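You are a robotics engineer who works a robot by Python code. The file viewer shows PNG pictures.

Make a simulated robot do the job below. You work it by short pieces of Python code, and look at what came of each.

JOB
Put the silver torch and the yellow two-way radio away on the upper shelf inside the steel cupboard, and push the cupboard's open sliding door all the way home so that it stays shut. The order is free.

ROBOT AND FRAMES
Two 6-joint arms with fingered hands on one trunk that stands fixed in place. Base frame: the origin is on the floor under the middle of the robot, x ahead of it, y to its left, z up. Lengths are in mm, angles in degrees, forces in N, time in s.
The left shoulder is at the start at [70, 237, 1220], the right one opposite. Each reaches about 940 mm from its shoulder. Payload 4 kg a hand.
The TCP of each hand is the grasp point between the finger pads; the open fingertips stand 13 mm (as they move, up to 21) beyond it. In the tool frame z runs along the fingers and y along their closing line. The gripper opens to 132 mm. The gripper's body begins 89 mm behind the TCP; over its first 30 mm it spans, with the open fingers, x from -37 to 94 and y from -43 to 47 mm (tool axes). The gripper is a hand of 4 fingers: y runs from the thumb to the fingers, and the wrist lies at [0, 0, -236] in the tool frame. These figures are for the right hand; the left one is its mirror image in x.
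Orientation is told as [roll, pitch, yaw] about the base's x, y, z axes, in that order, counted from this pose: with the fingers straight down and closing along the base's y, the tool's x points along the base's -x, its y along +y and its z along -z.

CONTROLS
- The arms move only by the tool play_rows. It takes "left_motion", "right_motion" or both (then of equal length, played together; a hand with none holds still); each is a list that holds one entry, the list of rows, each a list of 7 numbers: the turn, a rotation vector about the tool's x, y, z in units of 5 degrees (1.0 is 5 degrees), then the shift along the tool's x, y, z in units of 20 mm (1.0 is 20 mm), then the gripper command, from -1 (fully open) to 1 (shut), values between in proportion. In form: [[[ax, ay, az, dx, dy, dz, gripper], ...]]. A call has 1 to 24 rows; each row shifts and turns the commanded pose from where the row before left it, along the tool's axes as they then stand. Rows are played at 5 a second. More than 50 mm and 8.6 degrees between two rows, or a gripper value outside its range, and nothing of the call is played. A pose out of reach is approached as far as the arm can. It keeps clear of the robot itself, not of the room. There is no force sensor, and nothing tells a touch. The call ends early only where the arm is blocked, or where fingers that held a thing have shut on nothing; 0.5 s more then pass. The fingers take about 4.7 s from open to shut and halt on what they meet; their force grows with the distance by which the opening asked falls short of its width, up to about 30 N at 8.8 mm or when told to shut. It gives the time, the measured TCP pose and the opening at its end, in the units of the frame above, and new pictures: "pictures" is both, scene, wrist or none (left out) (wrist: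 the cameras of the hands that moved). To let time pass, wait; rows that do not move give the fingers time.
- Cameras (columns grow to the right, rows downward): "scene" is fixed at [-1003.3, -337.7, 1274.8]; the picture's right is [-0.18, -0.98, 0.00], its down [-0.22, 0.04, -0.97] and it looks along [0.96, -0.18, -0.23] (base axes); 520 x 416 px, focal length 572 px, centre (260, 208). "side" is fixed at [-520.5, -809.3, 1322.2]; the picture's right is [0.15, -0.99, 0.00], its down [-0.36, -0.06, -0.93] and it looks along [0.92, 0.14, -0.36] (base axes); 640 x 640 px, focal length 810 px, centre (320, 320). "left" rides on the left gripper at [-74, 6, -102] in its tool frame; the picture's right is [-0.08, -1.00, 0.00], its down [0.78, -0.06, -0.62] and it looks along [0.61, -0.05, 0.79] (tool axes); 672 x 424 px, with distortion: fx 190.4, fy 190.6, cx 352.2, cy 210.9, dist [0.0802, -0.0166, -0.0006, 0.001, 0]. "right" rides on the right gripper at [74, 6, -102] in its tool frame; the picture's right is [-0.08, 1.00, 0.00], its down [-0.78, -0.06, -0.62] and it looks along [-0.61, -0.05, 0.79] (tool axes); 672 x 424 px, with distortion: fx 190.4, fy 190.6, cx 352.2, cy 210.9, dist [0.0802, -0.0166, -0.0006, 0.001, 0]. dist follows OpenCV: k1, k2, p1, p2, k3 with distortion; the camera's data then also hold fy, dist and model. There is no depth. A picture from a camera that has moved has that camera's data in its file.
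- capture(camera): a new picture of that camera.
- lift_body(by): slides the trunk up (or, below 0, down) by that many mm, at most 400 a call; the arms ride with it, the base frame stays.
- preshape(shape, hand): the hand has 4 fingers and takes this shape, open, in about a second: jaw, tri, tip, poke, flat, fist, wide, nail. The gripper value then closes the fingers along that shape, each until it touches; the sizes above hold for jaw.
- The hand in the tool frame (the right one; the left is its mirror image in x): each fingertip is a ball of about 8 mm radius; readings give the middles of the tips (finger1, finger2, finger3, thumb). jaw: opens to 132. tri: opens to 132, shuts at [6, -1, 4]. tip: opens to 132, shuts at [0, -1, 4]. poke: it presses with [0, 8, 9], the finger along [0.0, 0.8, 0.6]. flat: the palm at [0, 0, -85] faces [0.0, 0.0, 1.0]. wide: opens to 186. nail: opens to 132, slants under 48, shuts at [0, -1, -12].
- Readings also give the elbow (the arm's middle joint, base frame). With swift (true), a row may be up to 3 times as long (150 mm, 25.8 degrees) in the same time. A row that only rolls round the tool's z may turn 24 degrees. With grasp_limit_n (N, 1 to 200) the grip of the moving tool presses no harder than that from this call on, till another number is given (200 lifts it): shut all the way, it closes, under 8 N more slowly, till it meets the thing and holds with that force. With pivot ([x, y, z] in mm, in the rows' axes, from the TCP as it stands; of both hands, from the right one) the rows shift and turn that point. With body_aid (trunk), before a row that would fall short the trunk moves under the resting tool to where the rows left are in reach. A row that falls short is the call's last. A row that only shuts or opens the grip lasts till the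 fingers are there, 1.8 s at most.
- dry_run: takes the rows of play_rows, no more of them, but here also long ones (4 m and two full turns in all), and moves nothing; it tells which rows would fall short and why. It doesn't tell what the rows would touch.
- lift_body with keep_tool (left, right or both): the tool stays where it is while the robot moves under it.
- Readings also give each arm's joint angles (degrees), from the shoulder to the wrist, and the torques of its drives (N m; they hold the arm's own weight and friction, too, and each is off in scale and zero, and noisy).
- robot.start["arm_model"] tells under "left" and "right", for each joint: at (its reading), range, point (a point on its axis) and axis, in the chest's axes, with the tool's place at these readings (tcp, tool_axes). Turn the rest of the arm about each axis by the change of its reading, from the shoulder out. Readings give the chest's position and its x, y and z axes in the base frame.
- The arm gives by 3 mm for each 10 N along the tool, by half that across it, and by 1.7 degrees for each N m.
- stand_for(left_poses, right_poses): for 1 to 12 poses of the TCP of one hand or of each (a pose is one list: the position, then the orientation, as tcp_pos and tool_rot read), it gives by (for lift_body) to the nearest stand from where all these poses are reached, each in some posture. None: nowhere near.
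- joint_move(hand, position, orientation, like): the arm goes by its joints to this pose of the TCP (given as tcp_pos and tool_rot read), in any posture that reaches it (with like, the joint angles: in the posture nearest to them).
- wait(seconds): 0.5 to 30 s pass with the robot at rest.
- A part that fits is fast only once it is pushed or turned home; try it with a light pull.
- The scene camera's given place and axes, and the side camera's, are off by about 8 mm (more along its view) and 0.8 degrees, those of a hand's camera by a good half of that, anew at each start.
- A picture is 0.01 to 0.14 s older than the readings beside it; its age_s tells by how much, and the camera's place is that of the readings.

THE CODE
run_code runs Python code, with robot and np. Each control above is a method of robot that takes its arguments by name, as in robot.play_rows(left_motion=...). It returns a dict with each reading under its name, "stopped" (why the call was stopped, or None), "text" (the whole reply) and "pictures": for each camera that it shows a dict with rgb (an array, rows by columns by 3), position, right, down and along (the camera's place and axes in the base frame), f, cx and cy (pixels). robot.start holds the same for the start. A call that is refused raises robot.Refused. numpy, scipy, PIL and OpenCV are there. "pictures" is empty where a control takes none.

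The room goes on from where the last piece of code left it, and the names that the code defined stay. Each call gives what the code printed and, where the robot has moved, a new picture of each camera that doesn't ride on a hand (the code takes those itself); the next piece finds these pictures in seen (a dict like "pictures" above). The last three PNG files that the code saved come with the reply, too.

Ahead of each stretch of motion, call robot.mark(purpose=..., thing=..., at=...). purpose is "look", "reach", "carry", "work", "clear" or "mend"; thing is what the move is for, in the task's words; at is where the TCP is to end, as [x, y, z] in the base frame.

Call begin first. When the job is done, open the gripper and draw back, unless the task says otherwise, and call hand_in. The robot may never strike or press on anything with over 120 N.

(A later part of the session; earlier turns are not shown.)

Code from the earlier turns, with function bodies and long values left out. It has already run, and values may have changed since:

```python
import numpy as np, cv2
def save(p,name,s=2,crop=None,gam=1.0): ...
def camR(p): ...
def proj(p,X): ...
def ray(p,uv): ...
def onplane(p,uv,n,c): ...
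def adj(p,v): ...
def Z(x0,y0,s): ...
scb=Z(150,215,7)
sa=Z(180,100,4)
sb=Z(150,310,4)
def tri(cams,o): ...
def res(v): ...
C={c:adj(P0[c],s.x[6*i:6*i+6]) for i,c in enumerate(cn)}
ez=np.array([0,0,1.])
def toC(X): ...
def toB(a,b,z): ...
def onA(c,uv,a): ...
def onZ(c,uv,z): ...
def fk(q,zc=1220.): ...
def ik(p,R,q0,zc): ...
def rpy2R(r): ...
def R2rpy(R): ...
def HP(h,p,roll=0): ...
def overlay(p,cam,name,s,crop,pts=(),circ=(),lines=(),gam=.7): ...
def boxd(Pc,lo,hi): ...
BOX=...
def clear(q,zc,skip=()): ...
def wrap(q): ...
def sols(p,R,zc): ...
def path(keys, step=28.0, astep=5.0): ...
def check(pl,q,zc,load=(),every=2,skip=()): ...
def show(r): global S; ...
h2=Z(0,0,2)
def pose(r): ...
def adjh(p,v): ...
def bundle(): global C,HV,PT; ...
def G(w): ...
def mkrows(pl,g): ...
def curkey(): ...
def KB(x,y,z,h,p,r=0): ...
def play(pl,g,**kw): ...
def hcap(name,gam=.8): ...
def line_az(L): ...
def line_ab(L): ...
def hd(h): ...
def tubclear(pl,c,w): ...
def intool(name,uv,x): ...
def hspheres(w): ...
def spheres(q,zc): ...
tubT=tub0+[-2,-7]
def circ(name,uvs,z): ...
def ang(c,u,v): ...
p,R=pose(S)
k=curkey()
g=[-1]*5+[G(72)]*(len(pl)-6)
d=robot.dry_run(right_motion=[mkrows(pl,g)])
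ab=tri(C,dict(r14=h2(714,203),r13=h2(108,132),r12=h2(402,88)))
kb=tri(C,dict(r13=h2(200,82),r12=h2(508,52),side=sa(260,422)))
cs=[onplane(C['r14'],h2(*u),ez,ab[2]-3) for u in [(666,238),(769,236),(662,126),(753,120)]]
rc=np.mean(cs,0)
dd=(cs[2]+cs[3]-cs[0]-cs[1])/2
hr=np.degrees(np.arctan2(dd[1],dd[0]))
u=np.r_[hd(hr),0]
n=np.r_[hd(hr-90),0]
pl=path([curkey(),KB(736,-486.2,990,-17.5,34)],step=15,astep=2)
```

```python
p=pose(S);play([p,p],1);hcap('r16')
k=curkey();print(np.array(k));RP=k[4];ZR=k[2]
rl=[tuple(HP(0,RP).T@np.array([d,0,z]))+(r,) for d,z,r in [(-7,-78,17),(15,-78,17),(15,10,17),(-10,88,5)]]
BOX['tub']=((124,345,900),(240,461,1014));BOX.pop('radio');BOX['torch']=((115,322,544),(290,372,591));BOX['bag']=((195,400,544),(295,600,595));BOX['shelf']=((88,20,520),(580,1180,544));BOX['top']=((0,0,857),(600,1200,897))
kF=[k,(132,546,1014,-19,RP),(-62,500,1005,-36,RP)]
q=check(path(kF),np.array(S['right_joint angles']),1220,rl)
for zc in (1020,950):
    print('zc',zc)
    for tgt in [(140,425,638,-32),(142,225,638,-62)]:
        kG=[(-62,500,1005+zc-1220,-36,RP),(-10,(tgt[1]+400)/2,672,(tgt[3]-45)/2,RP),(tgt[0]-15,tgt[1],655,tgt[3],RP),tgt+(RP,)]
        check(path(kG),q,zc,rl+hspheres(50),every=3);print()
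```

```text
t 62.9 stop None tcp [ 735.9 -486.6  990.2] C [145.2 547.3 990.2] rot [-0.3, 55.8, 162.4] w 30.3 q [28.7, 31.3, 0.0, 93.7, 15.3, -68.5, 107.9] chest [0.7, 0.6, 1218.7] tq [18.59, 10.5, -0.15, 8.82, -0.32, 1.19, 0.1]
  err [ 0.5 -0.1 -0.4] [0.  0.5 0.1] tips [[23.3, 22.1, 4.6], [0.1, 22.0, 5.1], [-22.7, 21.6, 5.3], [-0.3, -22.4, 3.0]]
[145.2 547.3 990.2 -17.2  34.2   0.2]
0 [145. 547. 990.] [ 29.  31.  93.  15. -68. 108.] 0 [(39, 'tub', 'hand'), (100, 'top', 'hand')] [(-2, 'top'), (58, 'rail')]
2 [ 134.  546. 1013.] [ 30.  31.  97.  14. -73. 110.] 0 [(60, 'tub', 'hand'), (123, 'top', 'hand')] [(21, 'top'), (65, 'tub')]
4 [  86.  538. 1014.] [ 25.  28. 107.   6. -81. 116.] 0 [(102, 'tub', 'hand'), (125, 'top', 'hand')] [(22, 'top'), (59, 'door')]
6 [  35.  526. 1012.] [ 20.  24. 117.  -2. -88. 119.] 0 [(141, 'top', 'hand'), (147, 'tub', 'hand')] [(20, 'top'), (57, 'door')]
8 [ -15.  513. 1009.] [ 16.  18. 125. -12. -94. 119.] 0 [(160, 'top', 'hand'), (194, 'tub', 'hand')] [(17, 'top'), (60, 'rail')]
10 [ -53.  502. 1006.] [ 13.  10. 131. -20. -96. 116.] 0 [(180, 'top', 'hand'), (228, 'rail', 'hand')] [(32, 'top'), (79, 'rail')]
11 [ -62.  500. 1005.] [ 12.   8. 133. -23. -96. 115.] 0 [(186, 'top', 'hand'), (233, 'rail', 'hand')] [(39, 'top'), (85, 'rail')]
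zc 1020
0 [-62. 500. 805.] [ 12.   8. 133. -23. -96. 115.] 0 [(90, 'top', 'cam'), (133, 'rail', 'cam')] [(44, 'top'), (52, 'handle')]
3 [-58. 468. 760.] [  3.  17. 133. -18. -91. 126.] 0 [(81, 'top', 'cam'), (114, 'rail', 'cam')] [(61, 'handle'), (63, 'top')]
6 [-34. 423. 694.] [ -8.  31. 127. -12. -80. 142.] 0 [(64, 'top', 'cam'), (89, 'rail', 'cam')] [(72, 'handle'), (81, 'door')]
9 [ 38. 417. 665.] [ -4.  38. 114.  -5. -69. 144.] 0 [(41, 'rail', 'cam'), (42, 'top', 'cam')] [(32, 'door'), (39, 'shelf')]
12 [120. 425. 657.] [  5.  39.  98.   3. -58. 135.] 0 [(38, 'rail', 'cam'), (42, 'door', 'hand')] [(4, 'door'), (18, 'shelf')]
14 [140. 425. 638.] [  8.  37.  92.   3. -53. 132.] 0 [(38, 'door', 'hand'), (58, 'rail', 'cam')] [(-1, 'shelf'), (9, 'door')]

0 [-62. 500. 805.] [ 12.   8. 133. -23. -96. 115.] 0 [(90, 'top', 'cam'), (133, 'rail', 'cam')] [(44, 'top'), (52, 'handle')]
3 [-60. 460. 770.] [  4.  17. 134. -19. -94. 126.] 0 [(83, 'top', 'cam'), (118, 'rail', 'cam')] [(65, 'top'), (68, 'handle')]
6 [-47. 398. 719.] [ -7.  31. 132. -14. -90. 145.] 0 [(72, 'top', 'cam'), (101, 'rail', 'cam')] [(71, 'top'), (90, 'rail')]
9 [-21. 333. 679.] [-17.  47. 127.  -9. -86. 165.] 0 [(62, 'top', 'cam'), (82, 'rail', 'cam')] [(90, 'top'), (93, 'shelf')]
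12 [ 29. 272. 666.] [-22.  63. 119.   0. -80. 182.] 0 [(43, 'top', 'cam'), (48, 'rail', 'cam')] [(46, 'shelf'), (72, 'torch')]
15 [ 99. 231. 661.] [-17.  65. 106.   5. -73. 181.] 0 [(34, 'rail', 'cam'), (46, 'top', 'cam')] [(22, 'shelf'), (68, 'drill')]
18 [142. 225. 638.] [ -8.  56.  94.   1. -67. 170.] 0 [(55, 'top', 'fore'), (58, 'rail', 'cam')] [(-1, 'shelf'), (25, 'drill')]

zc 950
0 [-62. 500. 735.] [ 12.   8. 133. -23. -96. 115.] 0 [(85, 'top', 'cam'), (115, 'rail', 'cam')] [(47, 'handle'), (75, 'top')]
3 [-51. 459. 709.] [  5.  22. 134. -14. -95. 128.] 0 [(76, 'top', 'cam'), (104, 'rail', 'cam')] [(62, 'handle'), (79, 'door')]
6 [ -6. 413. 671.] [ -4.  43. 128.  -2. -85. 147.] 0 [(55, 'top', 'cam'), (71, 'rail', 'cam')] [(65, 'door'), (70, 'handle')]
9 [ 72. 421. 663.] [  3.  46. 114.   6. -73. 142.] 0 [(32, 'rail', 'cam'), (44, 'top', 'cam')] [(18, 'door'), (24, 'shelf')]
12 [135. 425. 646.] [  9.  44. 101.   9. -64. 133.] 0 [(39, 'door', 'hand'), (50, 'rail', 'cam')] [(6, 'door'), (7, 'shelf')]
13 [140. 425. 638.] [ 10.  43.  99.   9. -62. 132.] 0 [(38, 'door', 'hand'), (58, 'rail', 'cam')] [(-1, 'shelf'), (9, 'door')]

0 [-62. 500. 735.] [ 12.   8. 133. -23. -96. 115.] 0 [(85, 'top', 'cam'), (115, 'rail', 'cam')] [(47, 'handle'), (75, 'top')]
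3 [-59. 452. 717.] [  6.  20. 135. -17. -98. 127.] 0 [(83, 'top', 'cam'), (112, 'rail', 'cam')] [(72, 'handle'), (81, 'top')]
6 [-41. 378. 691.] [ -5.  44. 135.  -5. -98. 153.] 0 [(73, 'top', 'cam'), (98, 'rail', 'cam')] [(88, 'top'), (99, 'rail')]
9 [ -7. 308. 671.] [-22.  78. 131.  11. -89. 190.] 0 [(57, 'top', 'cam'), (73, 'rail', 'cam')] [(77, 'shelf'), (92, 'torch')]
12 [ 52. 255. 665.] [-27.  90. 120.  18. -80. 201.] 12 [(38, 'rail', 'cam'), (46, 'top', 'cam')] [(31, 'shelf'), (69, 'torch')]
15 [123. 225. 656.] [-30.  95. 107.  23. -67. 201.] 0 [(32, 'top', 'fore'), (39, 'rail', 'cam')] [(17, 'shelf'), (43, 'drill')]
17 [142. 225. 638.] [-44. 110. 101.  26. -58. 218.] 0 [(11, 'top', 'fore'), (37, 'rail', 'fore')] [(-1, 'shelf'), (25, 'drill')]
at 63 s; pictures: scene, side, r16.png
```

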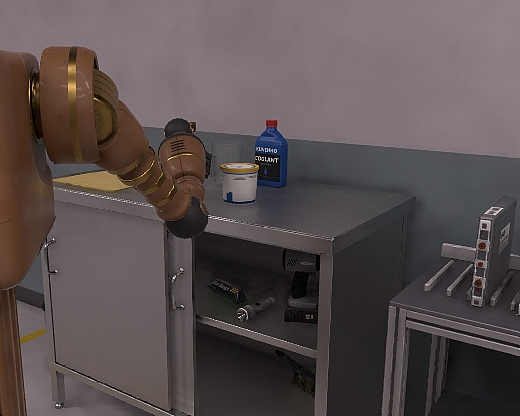

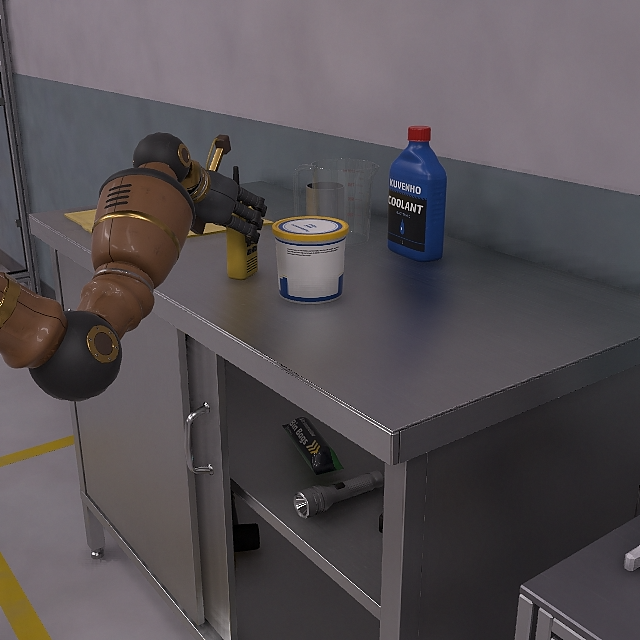

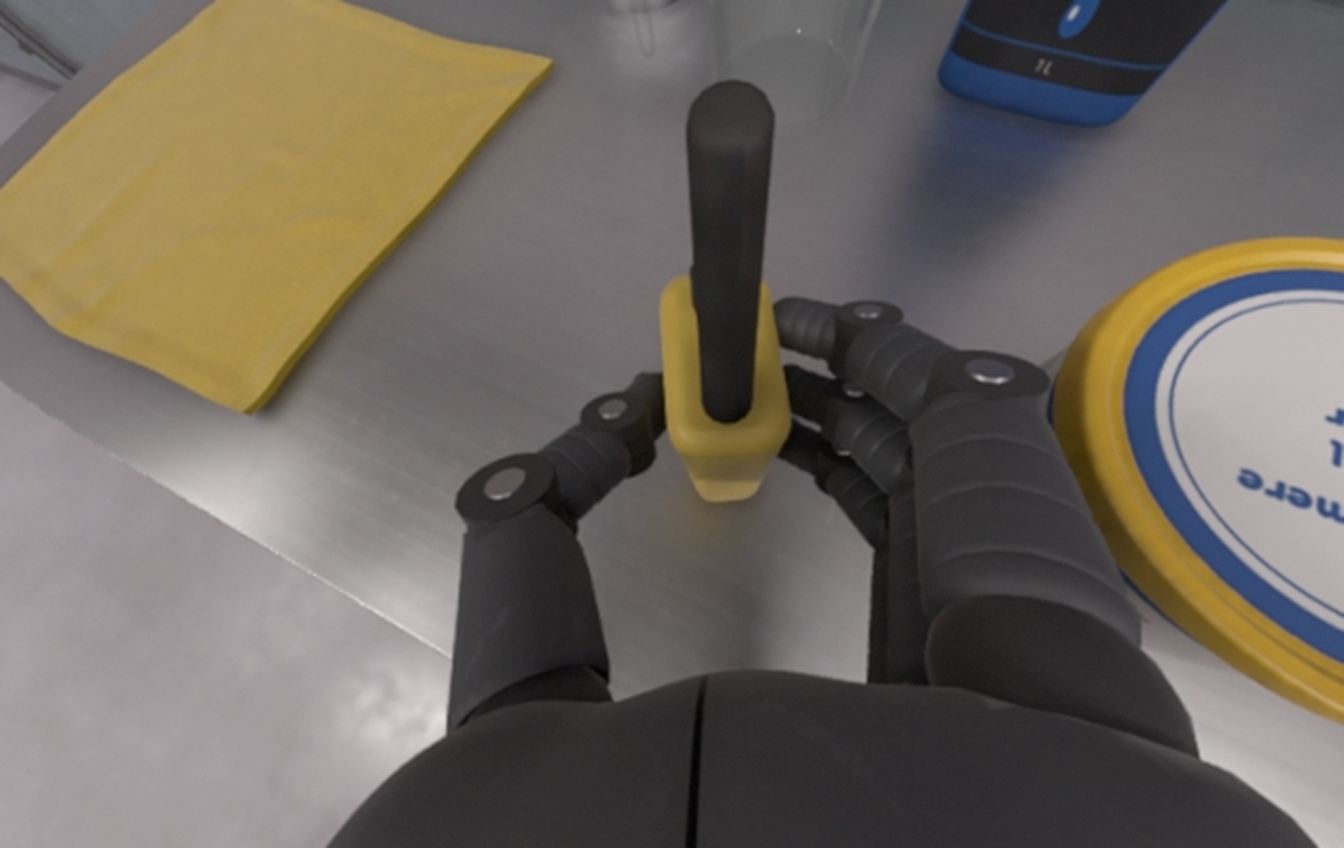

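```python
robot.mark(purpose='carry',thing='yellow two-way radio',at=toB(140,412,638).tolist())
kF=[curkey(),(132,546,1015,-19,RP),(-64,490,1010,-37,RP)]
pl=path(kF,step=25,astep=4);print(tubclear(pl,np.array([660,-615]),32))
d=robot.dry_run(right_motion=[mkrows(pl,1)]);print(d['text'])
if 'every row is in reach' in d['text']:
    play(pl,1);hcap('r17')
zc=1050
kG=[(-64,490,1010+zc-1220,-37,RP),(-25,420,690,-37,RP),(70,405,658,-34,RP),(128,411,651,-33,RP),(140,412,638,-33,RP)]
check(path(kG),np.array(S['right_joint angles']),zc,rl+hspheres(50),every=2);
```

```text
[31, 32, 35, 45, 60, 74, 87, 100, 115, 132, 149, 161, 168]
every row is in reach
right fingertips at the last pose, as now bent (base frame): [[548.0, -406.0, 1025.0], [538.0, -398.0, 1006.0], [528.0, -390.0, 987.0], [564.0, -361.0, 1007.0]]
t 66.5 stop None tcp [ 548.5 -375.8 1008.9] C [ -65.7  493.1 1008.9] rot [-0.3, 55.9, 142.4] w 29.3 q [11.8, 8.8, 0.0, 133.9, -23.1, -98.1, 115.7] chest [1.1, 0.7, 1218.7] tq [13.35, 3.82, -0.22, 7.65, -0.64, 1.22, 0.0]
  err [ 1.   3.4 -1.1] [ 0.1 -0.2 -0.4] tips [[23.3, 22.1, 4.6], [0.1, 22.0, 5.1], [-22.7, 21.6, 5.3], [-0.3, -22.4, 3.0]]
0 [-64. 490. 840.] [ 12.  10. 134. -22. -98. 116.] 0 [(108, 'top', 'cam'), (146, 'rail', 'hand')] [(33, 'top'), (62, 'rail')]
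2 [-63. 478. 815.] [  7.  13. 134. -20. -95. 121.] 0 [(95, 'top', 'cam'), (139, 'rail', 'cam')] [(39, 'top'), (63, 'rail')]
4 [-57. 456. 767.] [ -1.  21. 132. -16. -88. 130.] 0 [(80, 'top', 'cam'), (115, 'rail', 'cam')] [(62, 'top'), (69, 'handle')]
6 [-43. 434. 720.] [ -8.  27. 128. -14. -79. 139.] 0 [(66, 'top', 'cam'), (96, 'rail', 'cam')] [(67, 'top'), (72, 'handle')]
8 [-12. 415. 681.] [-10.  33. 120. -11. -71. 145.] 0 [(52, 'top', 'cam'), (72, 'rail', 'cam')] [(69, 'door'), (69, 'handle')]
10 [ 40. 407. 664.] [ -7.  38. 111.  -5. -63. 145.] 0 [(41, 'rail', 'cam'), (43, 'top', 'cam')] [(37, 'shelf'), (41, 'door')]
12 [ 93. 407. 656.] [ -1.  39. 101.  -1. -56. 141.] 0 [(39, 'rail', 'cam'), (51, 'top', 'cam')] [(17, 'shelf'), (21, 'torch')]
14 [134. 412. 646.] [  5.  37.  91.   1. -51. 135.] 0 [(49, 'rail', 'cam'), (50, 'door', 'hand')] [(7, 'shelf'), (18, 'door')]
15 [140. 412. 638.] [  6.  36.  89.   1. -50. 134.] 0 [(49, 'door', 'hand'), (58, 'rail', 'cam')] [(-1, 'shelf'), (16, 'torch')]
at 66 s; pictures: scene, side, r17.png
```

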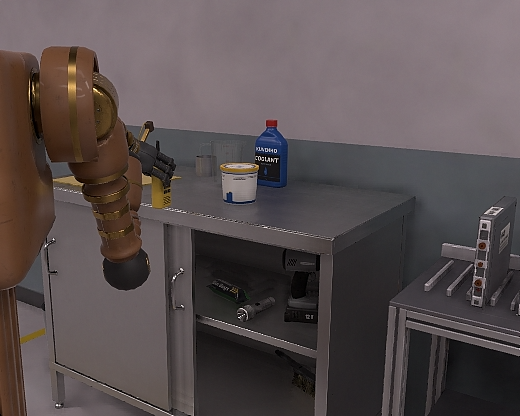

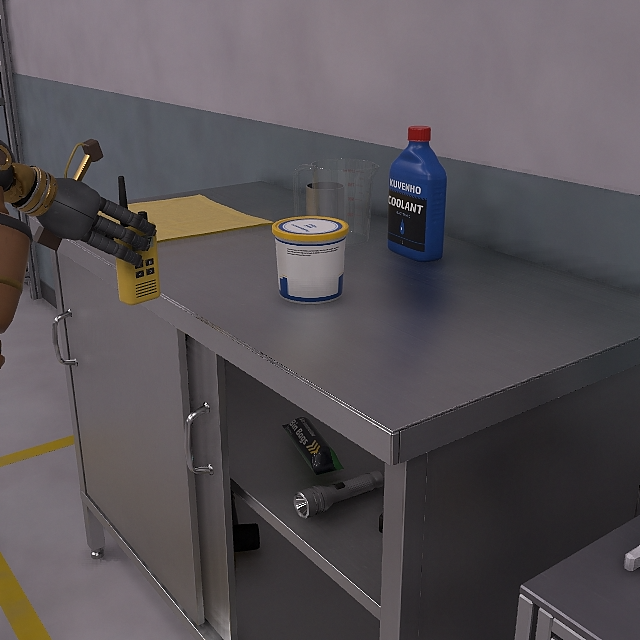

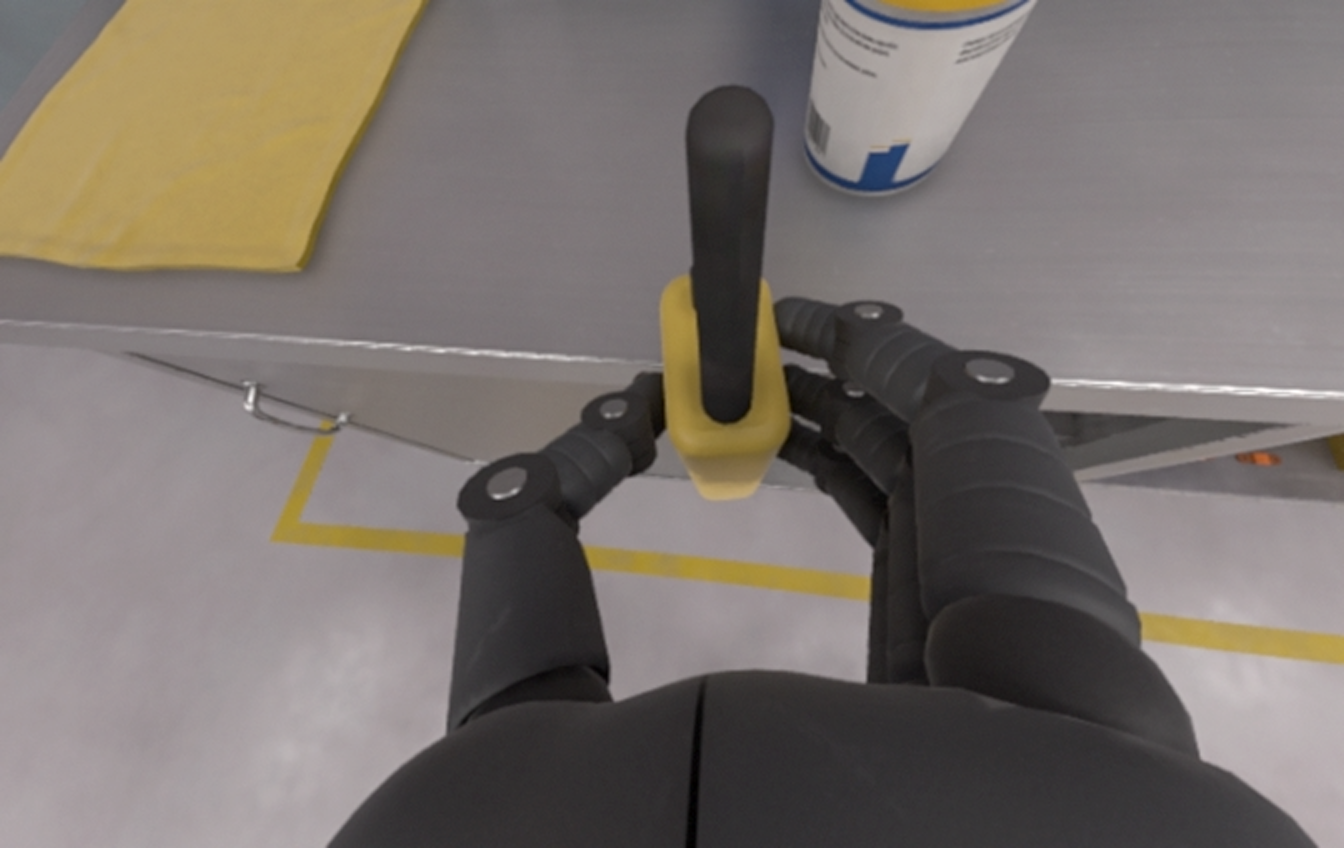

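```python
r=robot.lift_body(by=-165);show(r)
kG=[curkey(),(-28,422,690,-37,RP),(60,407,661,-34,RP),(105,410,655,-33,RP)]
pl=path(kG,step=25,astep=4)
d=robot.dry_run(right_motion=[mkrows(pl,1)]);print(d['text'])
if 'every row is in reach' in d['text']:
    play(pl,1);hcap('r18',.6)
    save(robot.capture(camera='side')['pictures']['side'],'o.png',5,(160,350,400,550),.5)
```

```text
t 69.0 stop None tcp [ 548.4 -376.9  843.2] C [-65.  492.3 843.2] rot [-0.4, 55.9, 142.4] w 29.4 q [11.8, 8.9, 0.0, 133.9, -22.9, -98.0, 115.8] chest [-0.7, 0.5, 1055.3] tq [12.71, 3.73, -0.19, 7.52, -0.59, 1.29, 0.1]
every row is in reach
right fingertips at the last pose, as now bent (base frame): [[613.0, -583.0, 671.0], [602.0, -576.0, 652.0], [592.0, -569.0, 633.0], [626.0, -537.0, 653.0]]
t 72.5 stop None tcp [ 610.4 -555.5  654.5] C [105.2 409.9 654.5] rot [0.3, 55.6, 147.4] w 29.7 q [0.5, 38.1, 0.0, 97.7, -0.3, -54.4, 138.5] chest [-0.5, 0.3, 1055.2] tq [12.36, 13.87, -0.27, 8.85, -0.86, 0.74, 0.02]
  err [ 0.1 -0.2 -0.5] [-0.   0.3  0.2] tips [[23.3, 22.1, 4.6], [0.1, 22.0, 5.1], [-22.7, 21.6, 5.3], [-0.3, -22.4, 3.0]]
at 72 s; pictures: scene, side, r18.png, o.png
```

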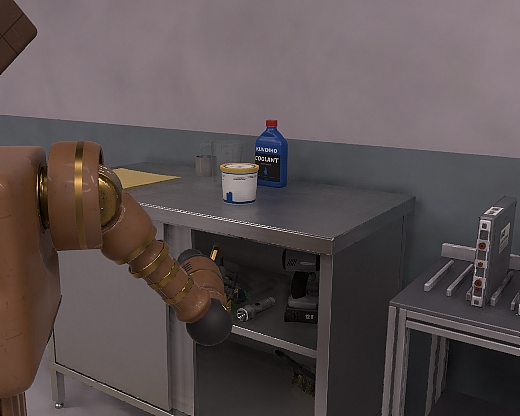

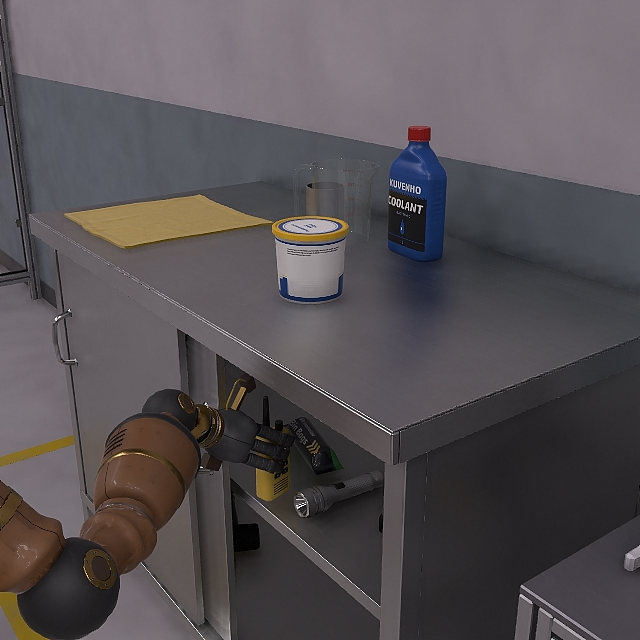

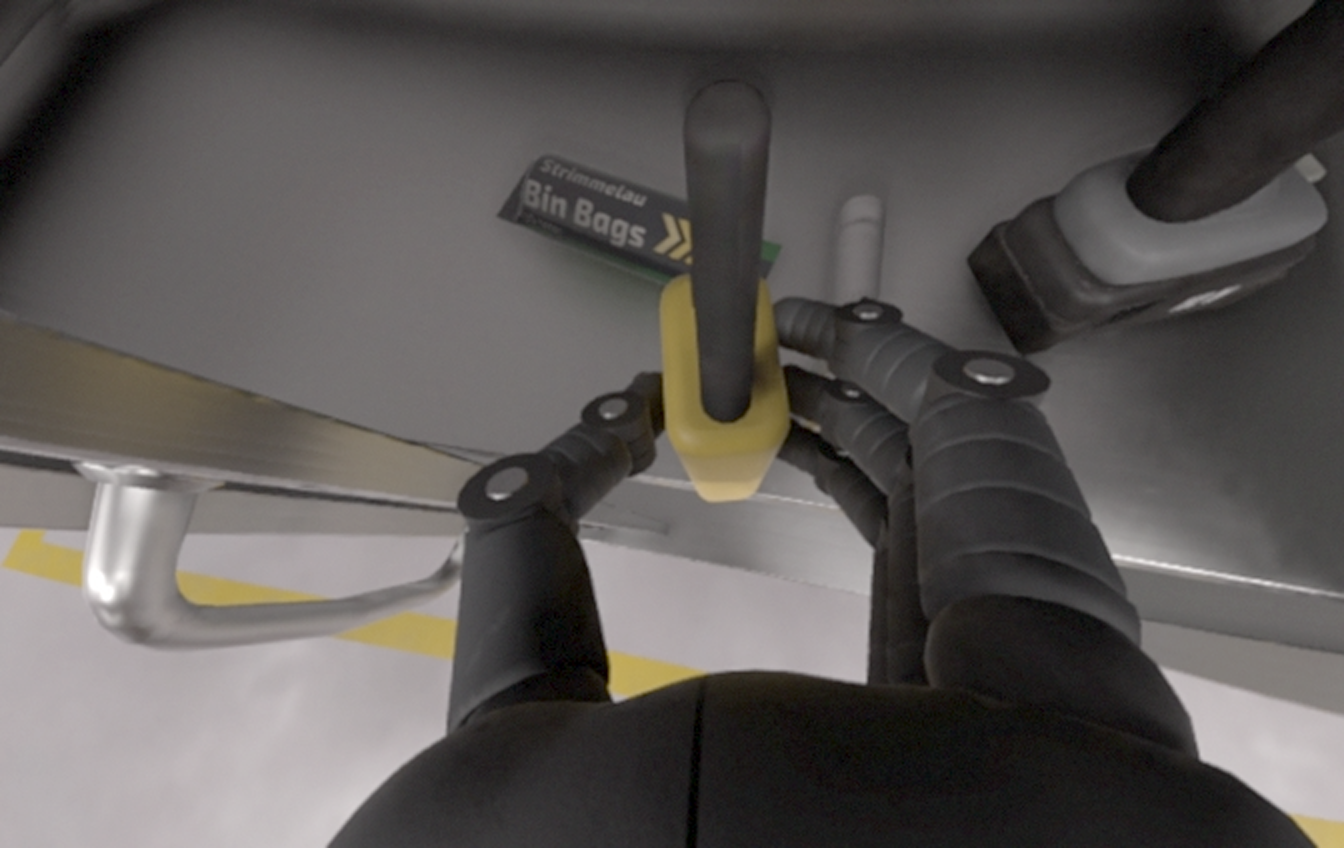

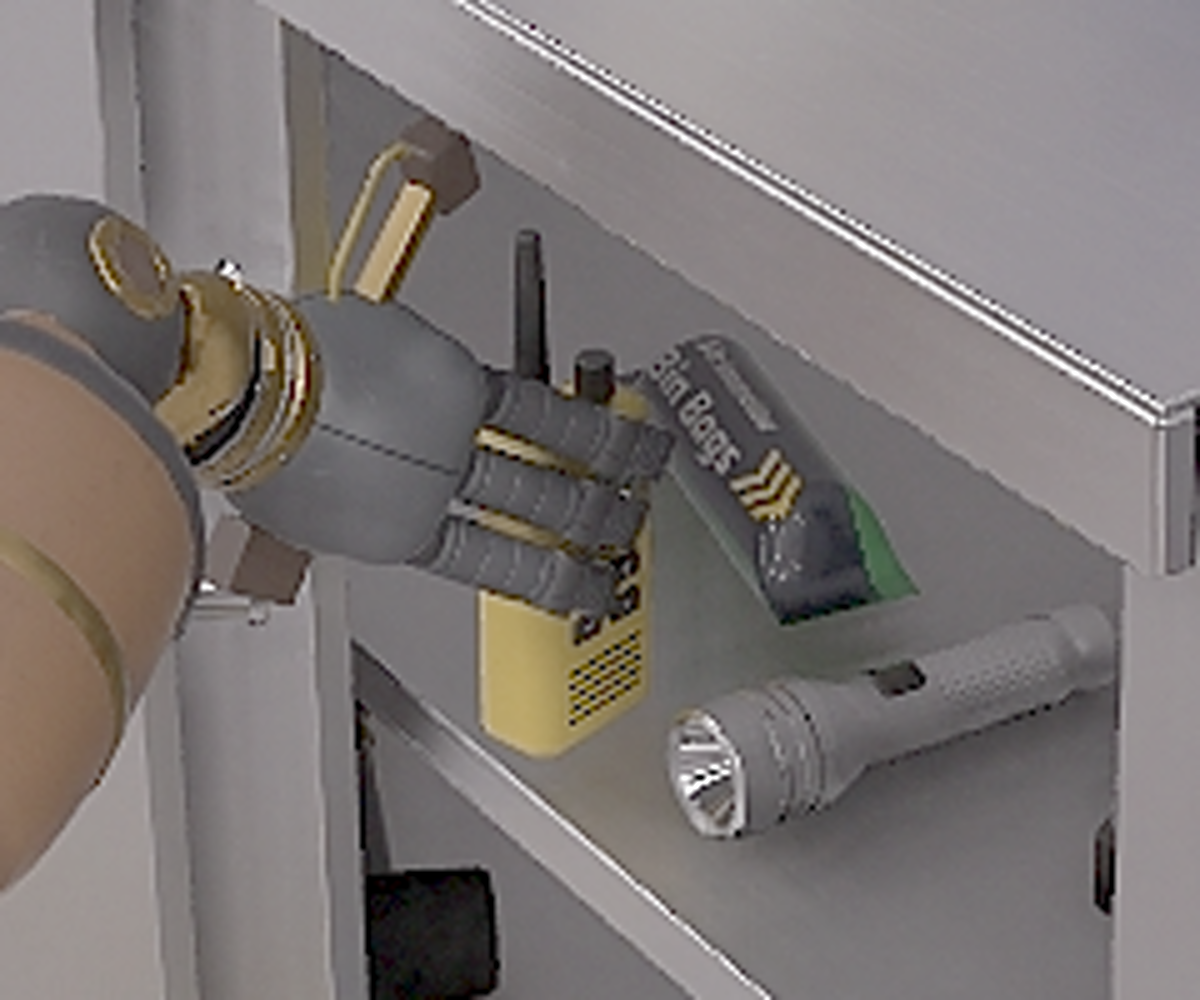

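```python
pl=path([curkey(),(138,414,649,-33,RP),(143,415,635.5,-33,RP,-0.5)],step=9,astep=2)
play(pl,1);hcap('r19',.6)
save(robot.capture(camera='side')['pictures']['side'],'o.png',5,(160,350,400,550),.5)
```

```text
t 74.5 stop None tcp [ 641.4 -579.6  636.8] C [144.2 414.8 636.8] rot [0.1, 56.2, 147.1] w 29.7 q [6.5, 35.5, 0.0, 87.3, -0.1, -48.4, 134.1] chest [-0.6, 0.3, 1055.2] tq [13.2, 14.95, -0.14, 9.61, -0.63, 0.82, 0.02]
  err [ 0.7 -1.   1.3] [ 0.1 -0.5 -0.3] tips [[23.3, 22.1, 4.6], [0.1, 22.0, 5.1], [-22.7, 21.6, 5.3], [-0.3, -22.4, 3.0]]
at 74 s; pictures: scene, side, r19.png, o.png
```

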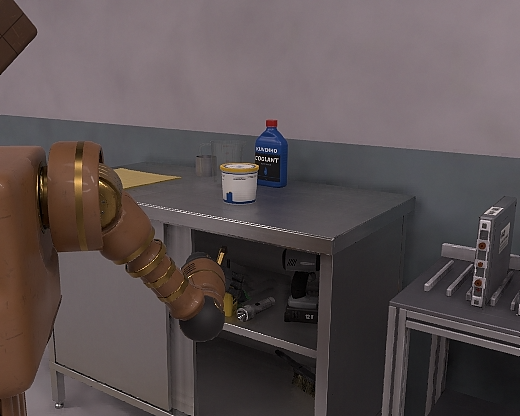

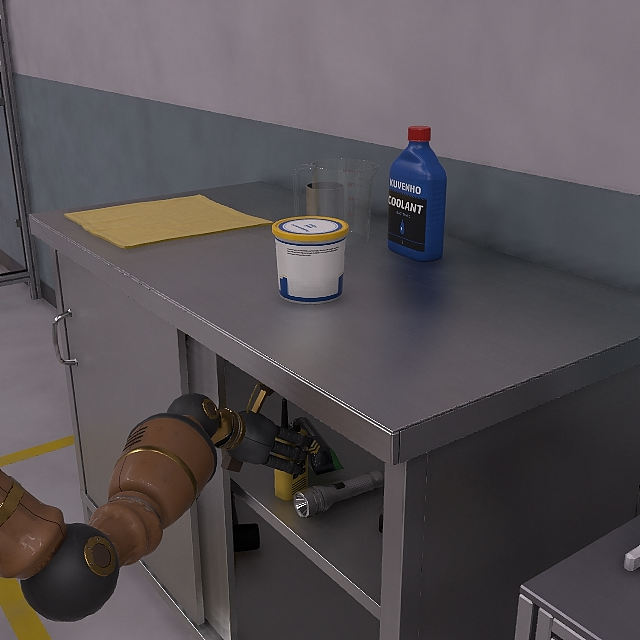

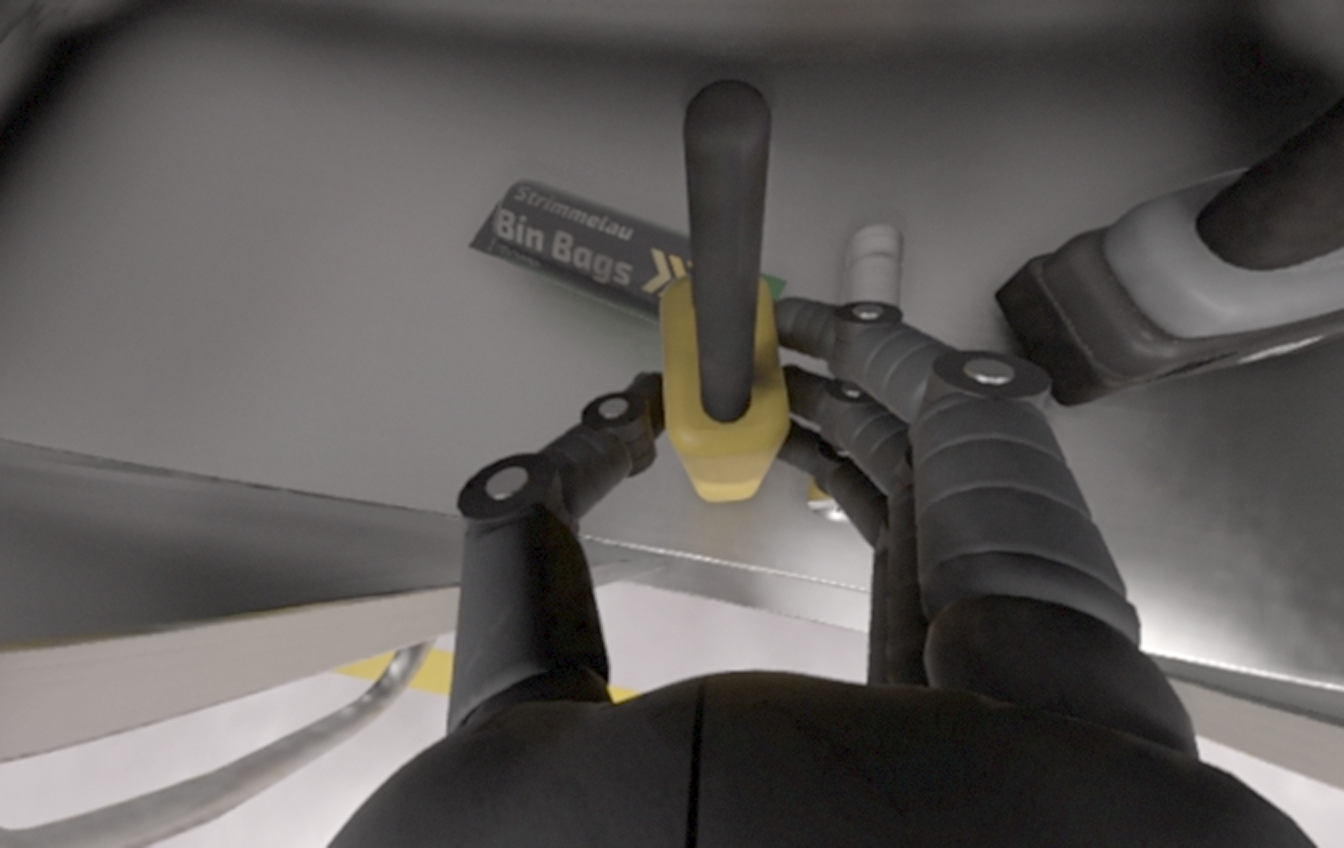

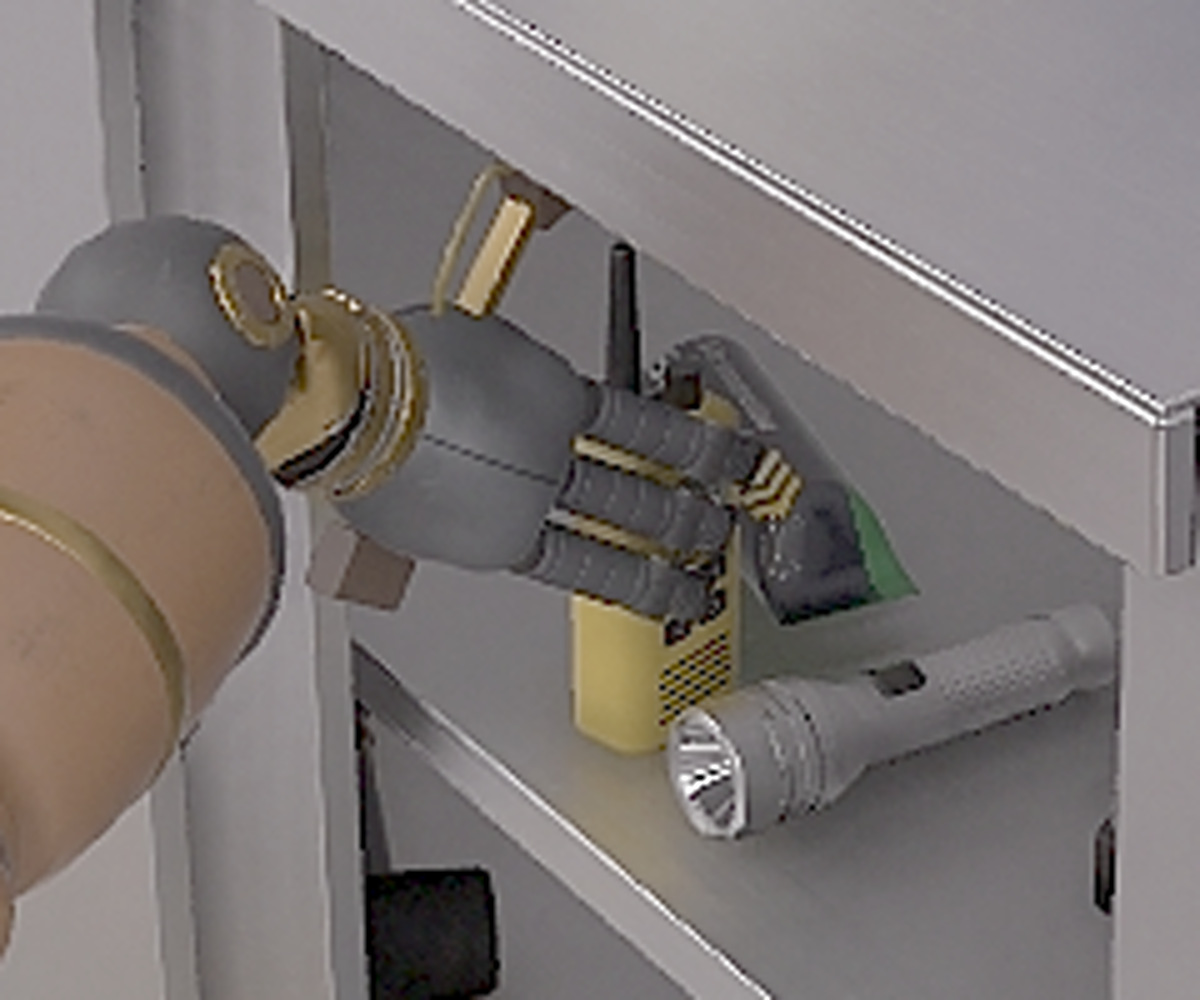

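```python
p,R=pose(S)
play([(p,R),(p-[0,0,1.8],R),(p-[0,0,3.2],R)],1)
if S['right_joint torques'][5]<0.5:
    robot.mark(purpose='clear',thing='yellow two-way radio',at=toB(0,410,650).tolist())
    p=pose(S);play([p,p],G(58))
hcap('r20',.6)
save(robot.capture(camera='side')['pictures']['side'],'o.png',5,(160,350,400,550),.5)
```

```text
t 75.3 stop None tcp [ 641.2 -578.2  634.7] C [143.  415.6 634.7] rot [0.0, 56.1, 147.0] w 30.0 q [6.6, 35.1, 0.0, 87.0, -0.4, -48.1, 134.0] chest [-1.0, 0.7, 1055.3] tq [10.89, 13.25, -0.22, 7.69, -0.22, 0.14, 0.13]
  err [-0.2  1.4  1.1] [ 0.1  0.1 -0. ] tips [[23.0, 20.7, 5.2], [0.1, 22.0, 5.1], [-22.7, 21.6, 5.3], [-0.6, -24.1, 3.2]]
t 76.6 stop None tcp [ 641.2 -578.7  633.9] C [143.4 415.3 633.9] rot [0.1, 56.1, 146.9] w 57.3 q [6.5, 35.1, 0.0, 87.0, -0.4, -48.1, 134.1] chest [-0.5, 0.5, 1055.2] tq [12.83, 13.7, -0.16, 8.62, -0.48, 0.58, 0.04]
  err [ 0.  -0.5 -0.8] [-0.   0.  -0.2] tips [[23.2, 36.7, 5.3], [0.7, 37.8, 4.7], [-22.8, 36.0, 4.8], [0.5, -37.9, 3.1]]
at 77 s; pictures: scene, side, r20.png, o.png
```

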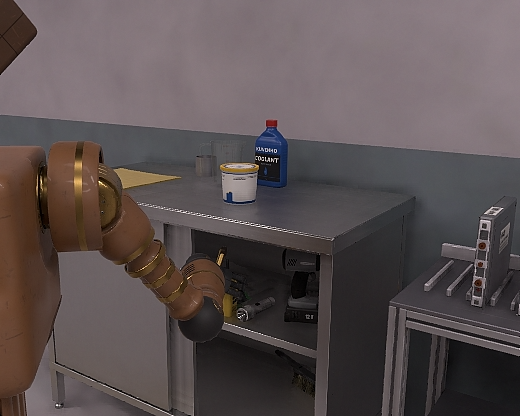

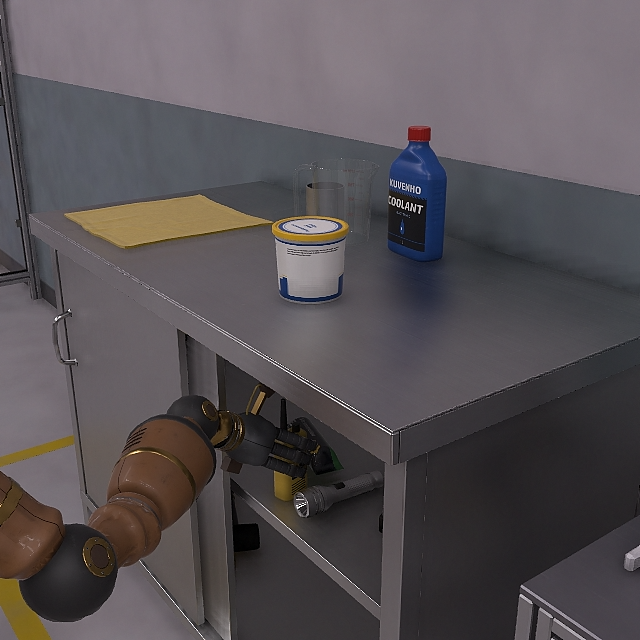

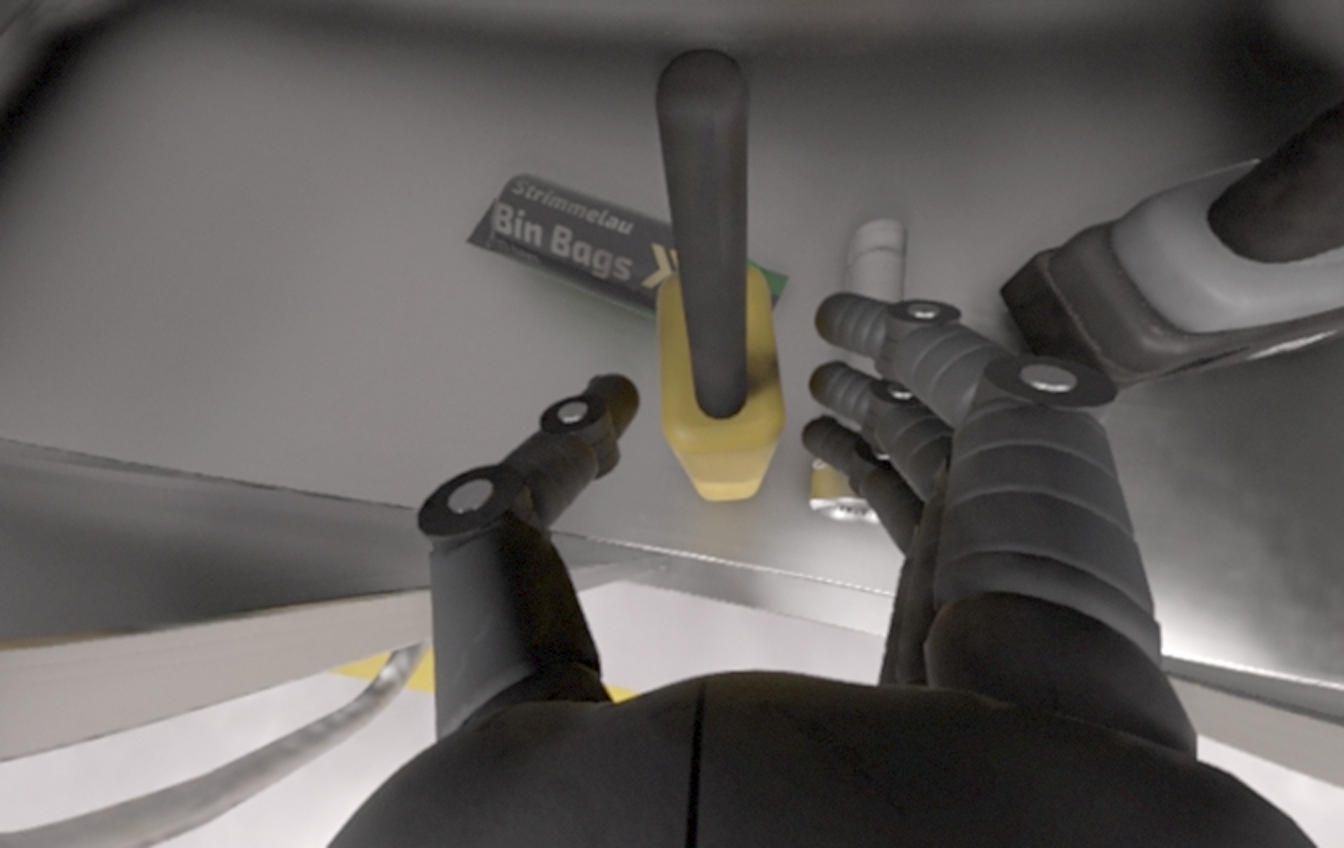

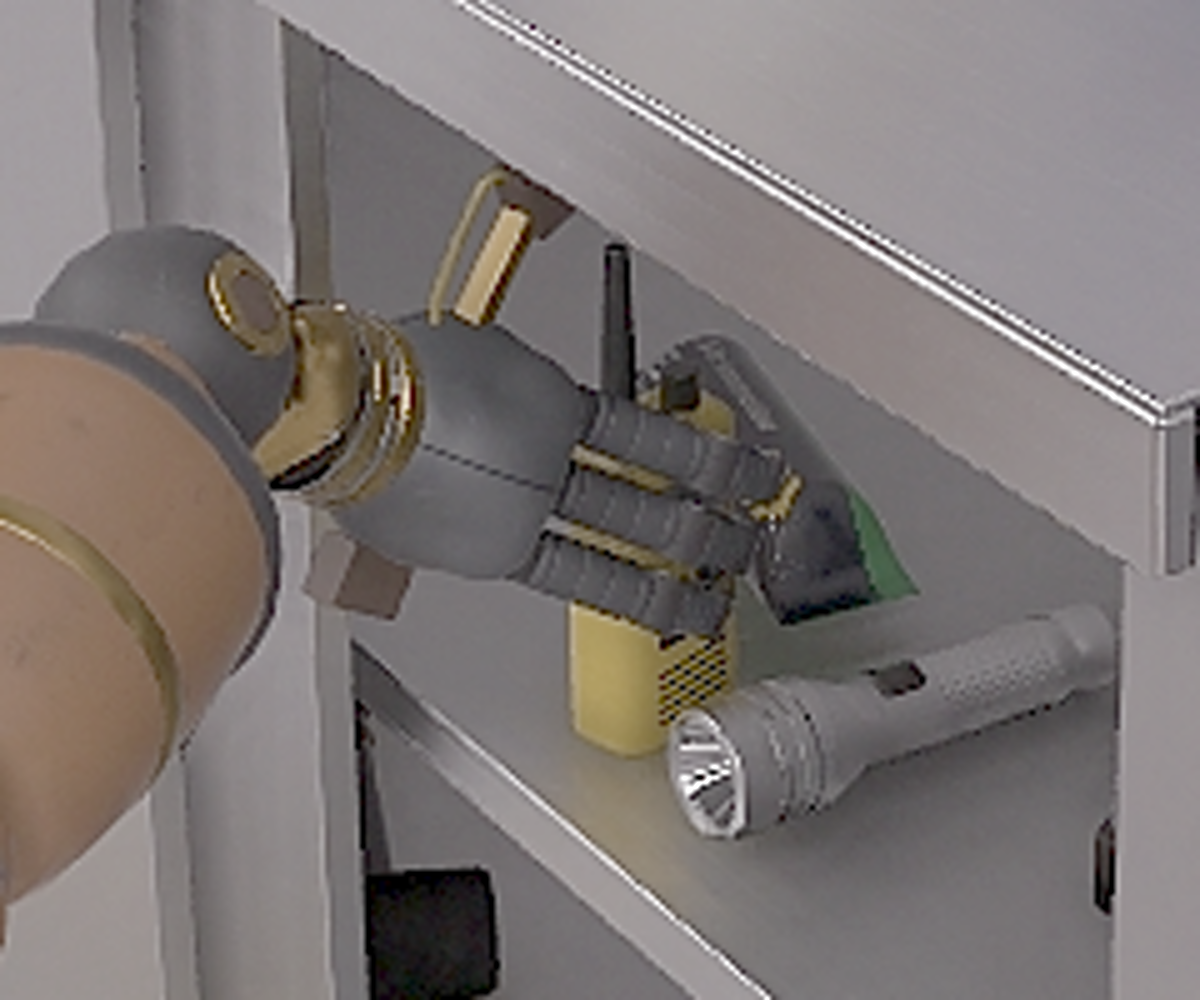

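```python
hb,e=line_ab([('side',sb(155,530)),('scene',scb(160,530)),('r7',h2(230,128)),('r18',h2(330,615)),('r19',h2(250,765))]);print(hb,e)
BOX['radio']=((116,393,544),(180,440,730));BOX['handle']=((hb[0]-6,hb[1]-6,562),(57,hb[1]+6,697));BOX['door']=((57,490,150),(76,1080,860))
k=curkey()
kH1=[k,(90,404,640,-33,33,0),(-5,402,642,-36,24,-30)]
kH=[k,(90,404,640,-33,33,0),(0,402,642,-36,24,-25),(-32,465,636,-42,11,-110),(-22,hb[1],630,-45,3,-180)]
pl=path(kH,step=26,astep=7.5);print(len(pl))
q=check(pl,np.array(S['right_joint angles']),1055,hspheres(56))
print(robot.dry_run(right_motion=[mkrows(pl,G(50))[:24]])['text'])
q=check(path([kH[-1],(hb[0]+4,hb[1],630,-45,3,-180)]),q,1055,hspheres(36))
q=check(path([(hb[0]+4,hb[1],630,-45,3,-180),(hb[0]+4,82,630,-70,3,-180)]),q,1055,hspheres(24),skip=['handle'])
```

```text
[ 18.8 531.9] [ 1.2 -0.8  0.1 -1.4  0.8]
31
0 [143. 415. 634.] [  7.  35.  87.  -1. -48. 134.] 0 [(14, 'radio', 'cam'), (48, 'door', 'hand')] [(-2, 'radio'), (12, 'torch')]
2 [119. 409. 637.] [  2.  36.  93.  -2. -50. 138.] 0 [(33, 'radio', 'cam'), (58, 'rail', 'cam')] [(-4, 'radio'), (14, 'torch')]
4 [ 71. 403. 641.] [ -6.  37. 102.  -7. -53. 143.] 0 [(56, 'rail', 'cam'), (68, 'top', 'cam')] [(19, 'radio'), (37, 'door')]
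6 [ 23. 402. 642.] [-13.  32. 110. -19. -54. 138.] 0 [(80, 'top', 'cam'), (86, 'rail', 'cam')] [(57, 'door'), (62, 'radio')]
8 [ -2. 402. 642.] [-16.  27. 112. -30. -53. 127.] 0 [(108, 'top', 'cam'), (120, 'rail', 'cam')] [(77, 'door'), (85, 'handle')]
10 [-13. 408. 641.] [-16.  23. 112. -38. -51. 115.] 0 [(122, 'handle', 'cam'), (132, 'top', 'cam')] [(86, 'door'), (88, 'handle')]
12 [-20. 418. 641.] [-15.  18. 110. -44. -50. 101.] 0 [(120, 'handle', 'cam'), (152, 'door', 'cam')] [(82, 'door'), (88, 'handle')]
14 [-26. 430. 639.] [-14.  14. 109. -51. -48.  88.] 0 [(124, 'handle', 'cam'), (158, 'door', 'hand')] [(73, 'door'), (77, 'handle')]
16 [-30. 443. 638.] [-13.  10. 107. -57. -47.  75.] 0 [(130, 'handle', 'cam'), (158, 'door', 'hand')] [(58, 'handle'), (69, 'door')]
18 [-32. 457. 637.] [-11.   7. 104. -63. -45.  63.] 0 [(127, 'handle', 'hand'), (158, 'door', 'hand')] [(43, 'handle'), (69, 'door')]
20 [-32. 469. 636.] [-10.   4. 102. -69. -45.  51.] 0 [(122, 'handle', 'hand'), (157, 'door', 'hand')] [(33, 'handle'), (71, 'door')]
22 [-32. 482. 634.] [ -8.   2.  99. -75. -44.  40.] 0 [(118, 'handle', 'hand'), (156, 'door', 'hand')] [(29, 'handle'), (68, 'door')]
24 [-30. 496. 633.] [ -6.   0.  95. -81. -44.  30.] 0 [(114, 'handle', 'hand'), (151, 'door2', 'hand')] [(27, 'handle'), (62, 'door2')]
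26 [-28. 510. 632.] [ -4.  -2.  92. -86. -44.  19.] 0 [(109, 'handle', 'hand'), (143, 'door2', 'hand')] [(23, 'handle'), (54, 'door2')]
28 [-25. 524. 631.] [ -1.  -3.  88. -91. -45.   8.] 0 [(105, 'handle', 'hand'), (135, 'door2', 'hand')] [(26, 'handle'), (46, 'door2')]
30 [-22. 532. 630.] [  0.  -3.  86. -93. -45.   3.] 0 [(103, 'handle', 'hand'), (130, 'door2', 'hand')] [(31, 'handle'), (41, 'door2')]
every row is in reach
right fingertips at the last pose, as now bent (base frame): [[608.0, -371.0, 634.0], [601.0, -382.0, 653.0], [592.0, -394.0, 671.0], [554.0, -422.0, 609.0]]
0 [-22. 532. 630.] [  0.  -3.  86. -93. -45.   3.] 0 [(103, 'handle', 'hand'), (130, 'door2', 'hand')] [(24, 'handle'), (44, 'door2')]
2 [  0. 532. 630.] [  3.  -1.  83. -91. -45.   3.] 0 [(80, 'handle', 'hand'), (108, 'door2', 'hand')] [(10, 'handle'), (25, 'door2')]
4 [ 23. 532. 630.] [  5.   1.  80. -90. -45.   4.] 0 [(58, 'handle', 'hand'), (87, 'door2', 'hand')] [(9, 'handle'), (12, 'door2')]
0 [ 23. 532. 630.] [  5.   1.  80. -90. -45.   4.] 0 [(87, 'door2', 'hand'), (102, 'door', 'hand')] [(18, 'door'), (18, 'door2')]
2 [ 23. 505. 630.] [  3.   3.  83. -87. -46.   3.] 0 [(97, 'door2', 'hand'), (102, 'door', 'hand')] [(18, 'door'), (41, 'door2')]
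4 [ 23. 454. 630.] [ -2.   7.  87. -83. -49.   3.] 0 [(104, 'door', 'hand'), (124, 'door2', 'hand')] [(22, 'door'), (77, 'shelf')]
6 [ 23. 400. 630.] [ -6.  12.  91. -78. -52.   4.] 0 [(119, 'door', 'hand'), (154, 'shelf', 'hand')] [(65, 'door'), (75, 'radio')]
8 [ 23. 347. 630.] [-11.  18.  94. -74. -56.   6.] 0 [(145, 'door', 'hand'), (154, 'shelf', 'hand')] [(76, 'shelf'), (77, 'torch')]
10 [ 23. 294. 630.] [-15.  23.  96. -69. -60.  10.] 0 [(153, 'shelf', 'hand'), (162, 'torch', 'hand')] [(75, 'shelf'), (76, 'torch')]
12 [ 23. 240. 630.] [-20.  30.  97. -65. -65.  14.] 0 [(151, 'shelf', 'hand'), (166, 'torch', 'hand')] [(74, 'shelf'), (97, 'torch')]
14 [ 23. 187. 630.] [-25.  36.  97. -60. -69.  19.] 0 [(149, 'shelf', 'cam'), (166, 'post', 'hand')] [(74, 'shelf'), (110, 'post')]
16 [ 23. 133. 630.] [-30.  42.  96. -55. -72.  26.] 0 [(126, 'post', 'hand'), (143, 'wall', 'hand')] [(57, 'post'), (73, 'shelf')]
18 [ 23.  91. 630.] [-34.  47.  95. -51. -74.  31.] 0 [(98, 'post', 'hand'), (113, 'wall', 'hand')] [(17, 'post'), (37, 'wall')]
19 [ 23.  82. 630.] [-35.  48.  94. -50. -75.  32.] 0 [(93, 'post', 'hand'), (106, 'wall', 'hand')] [(10, 'post'), (28, 'wall')]
at 77 s; pictures: scene, side
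```

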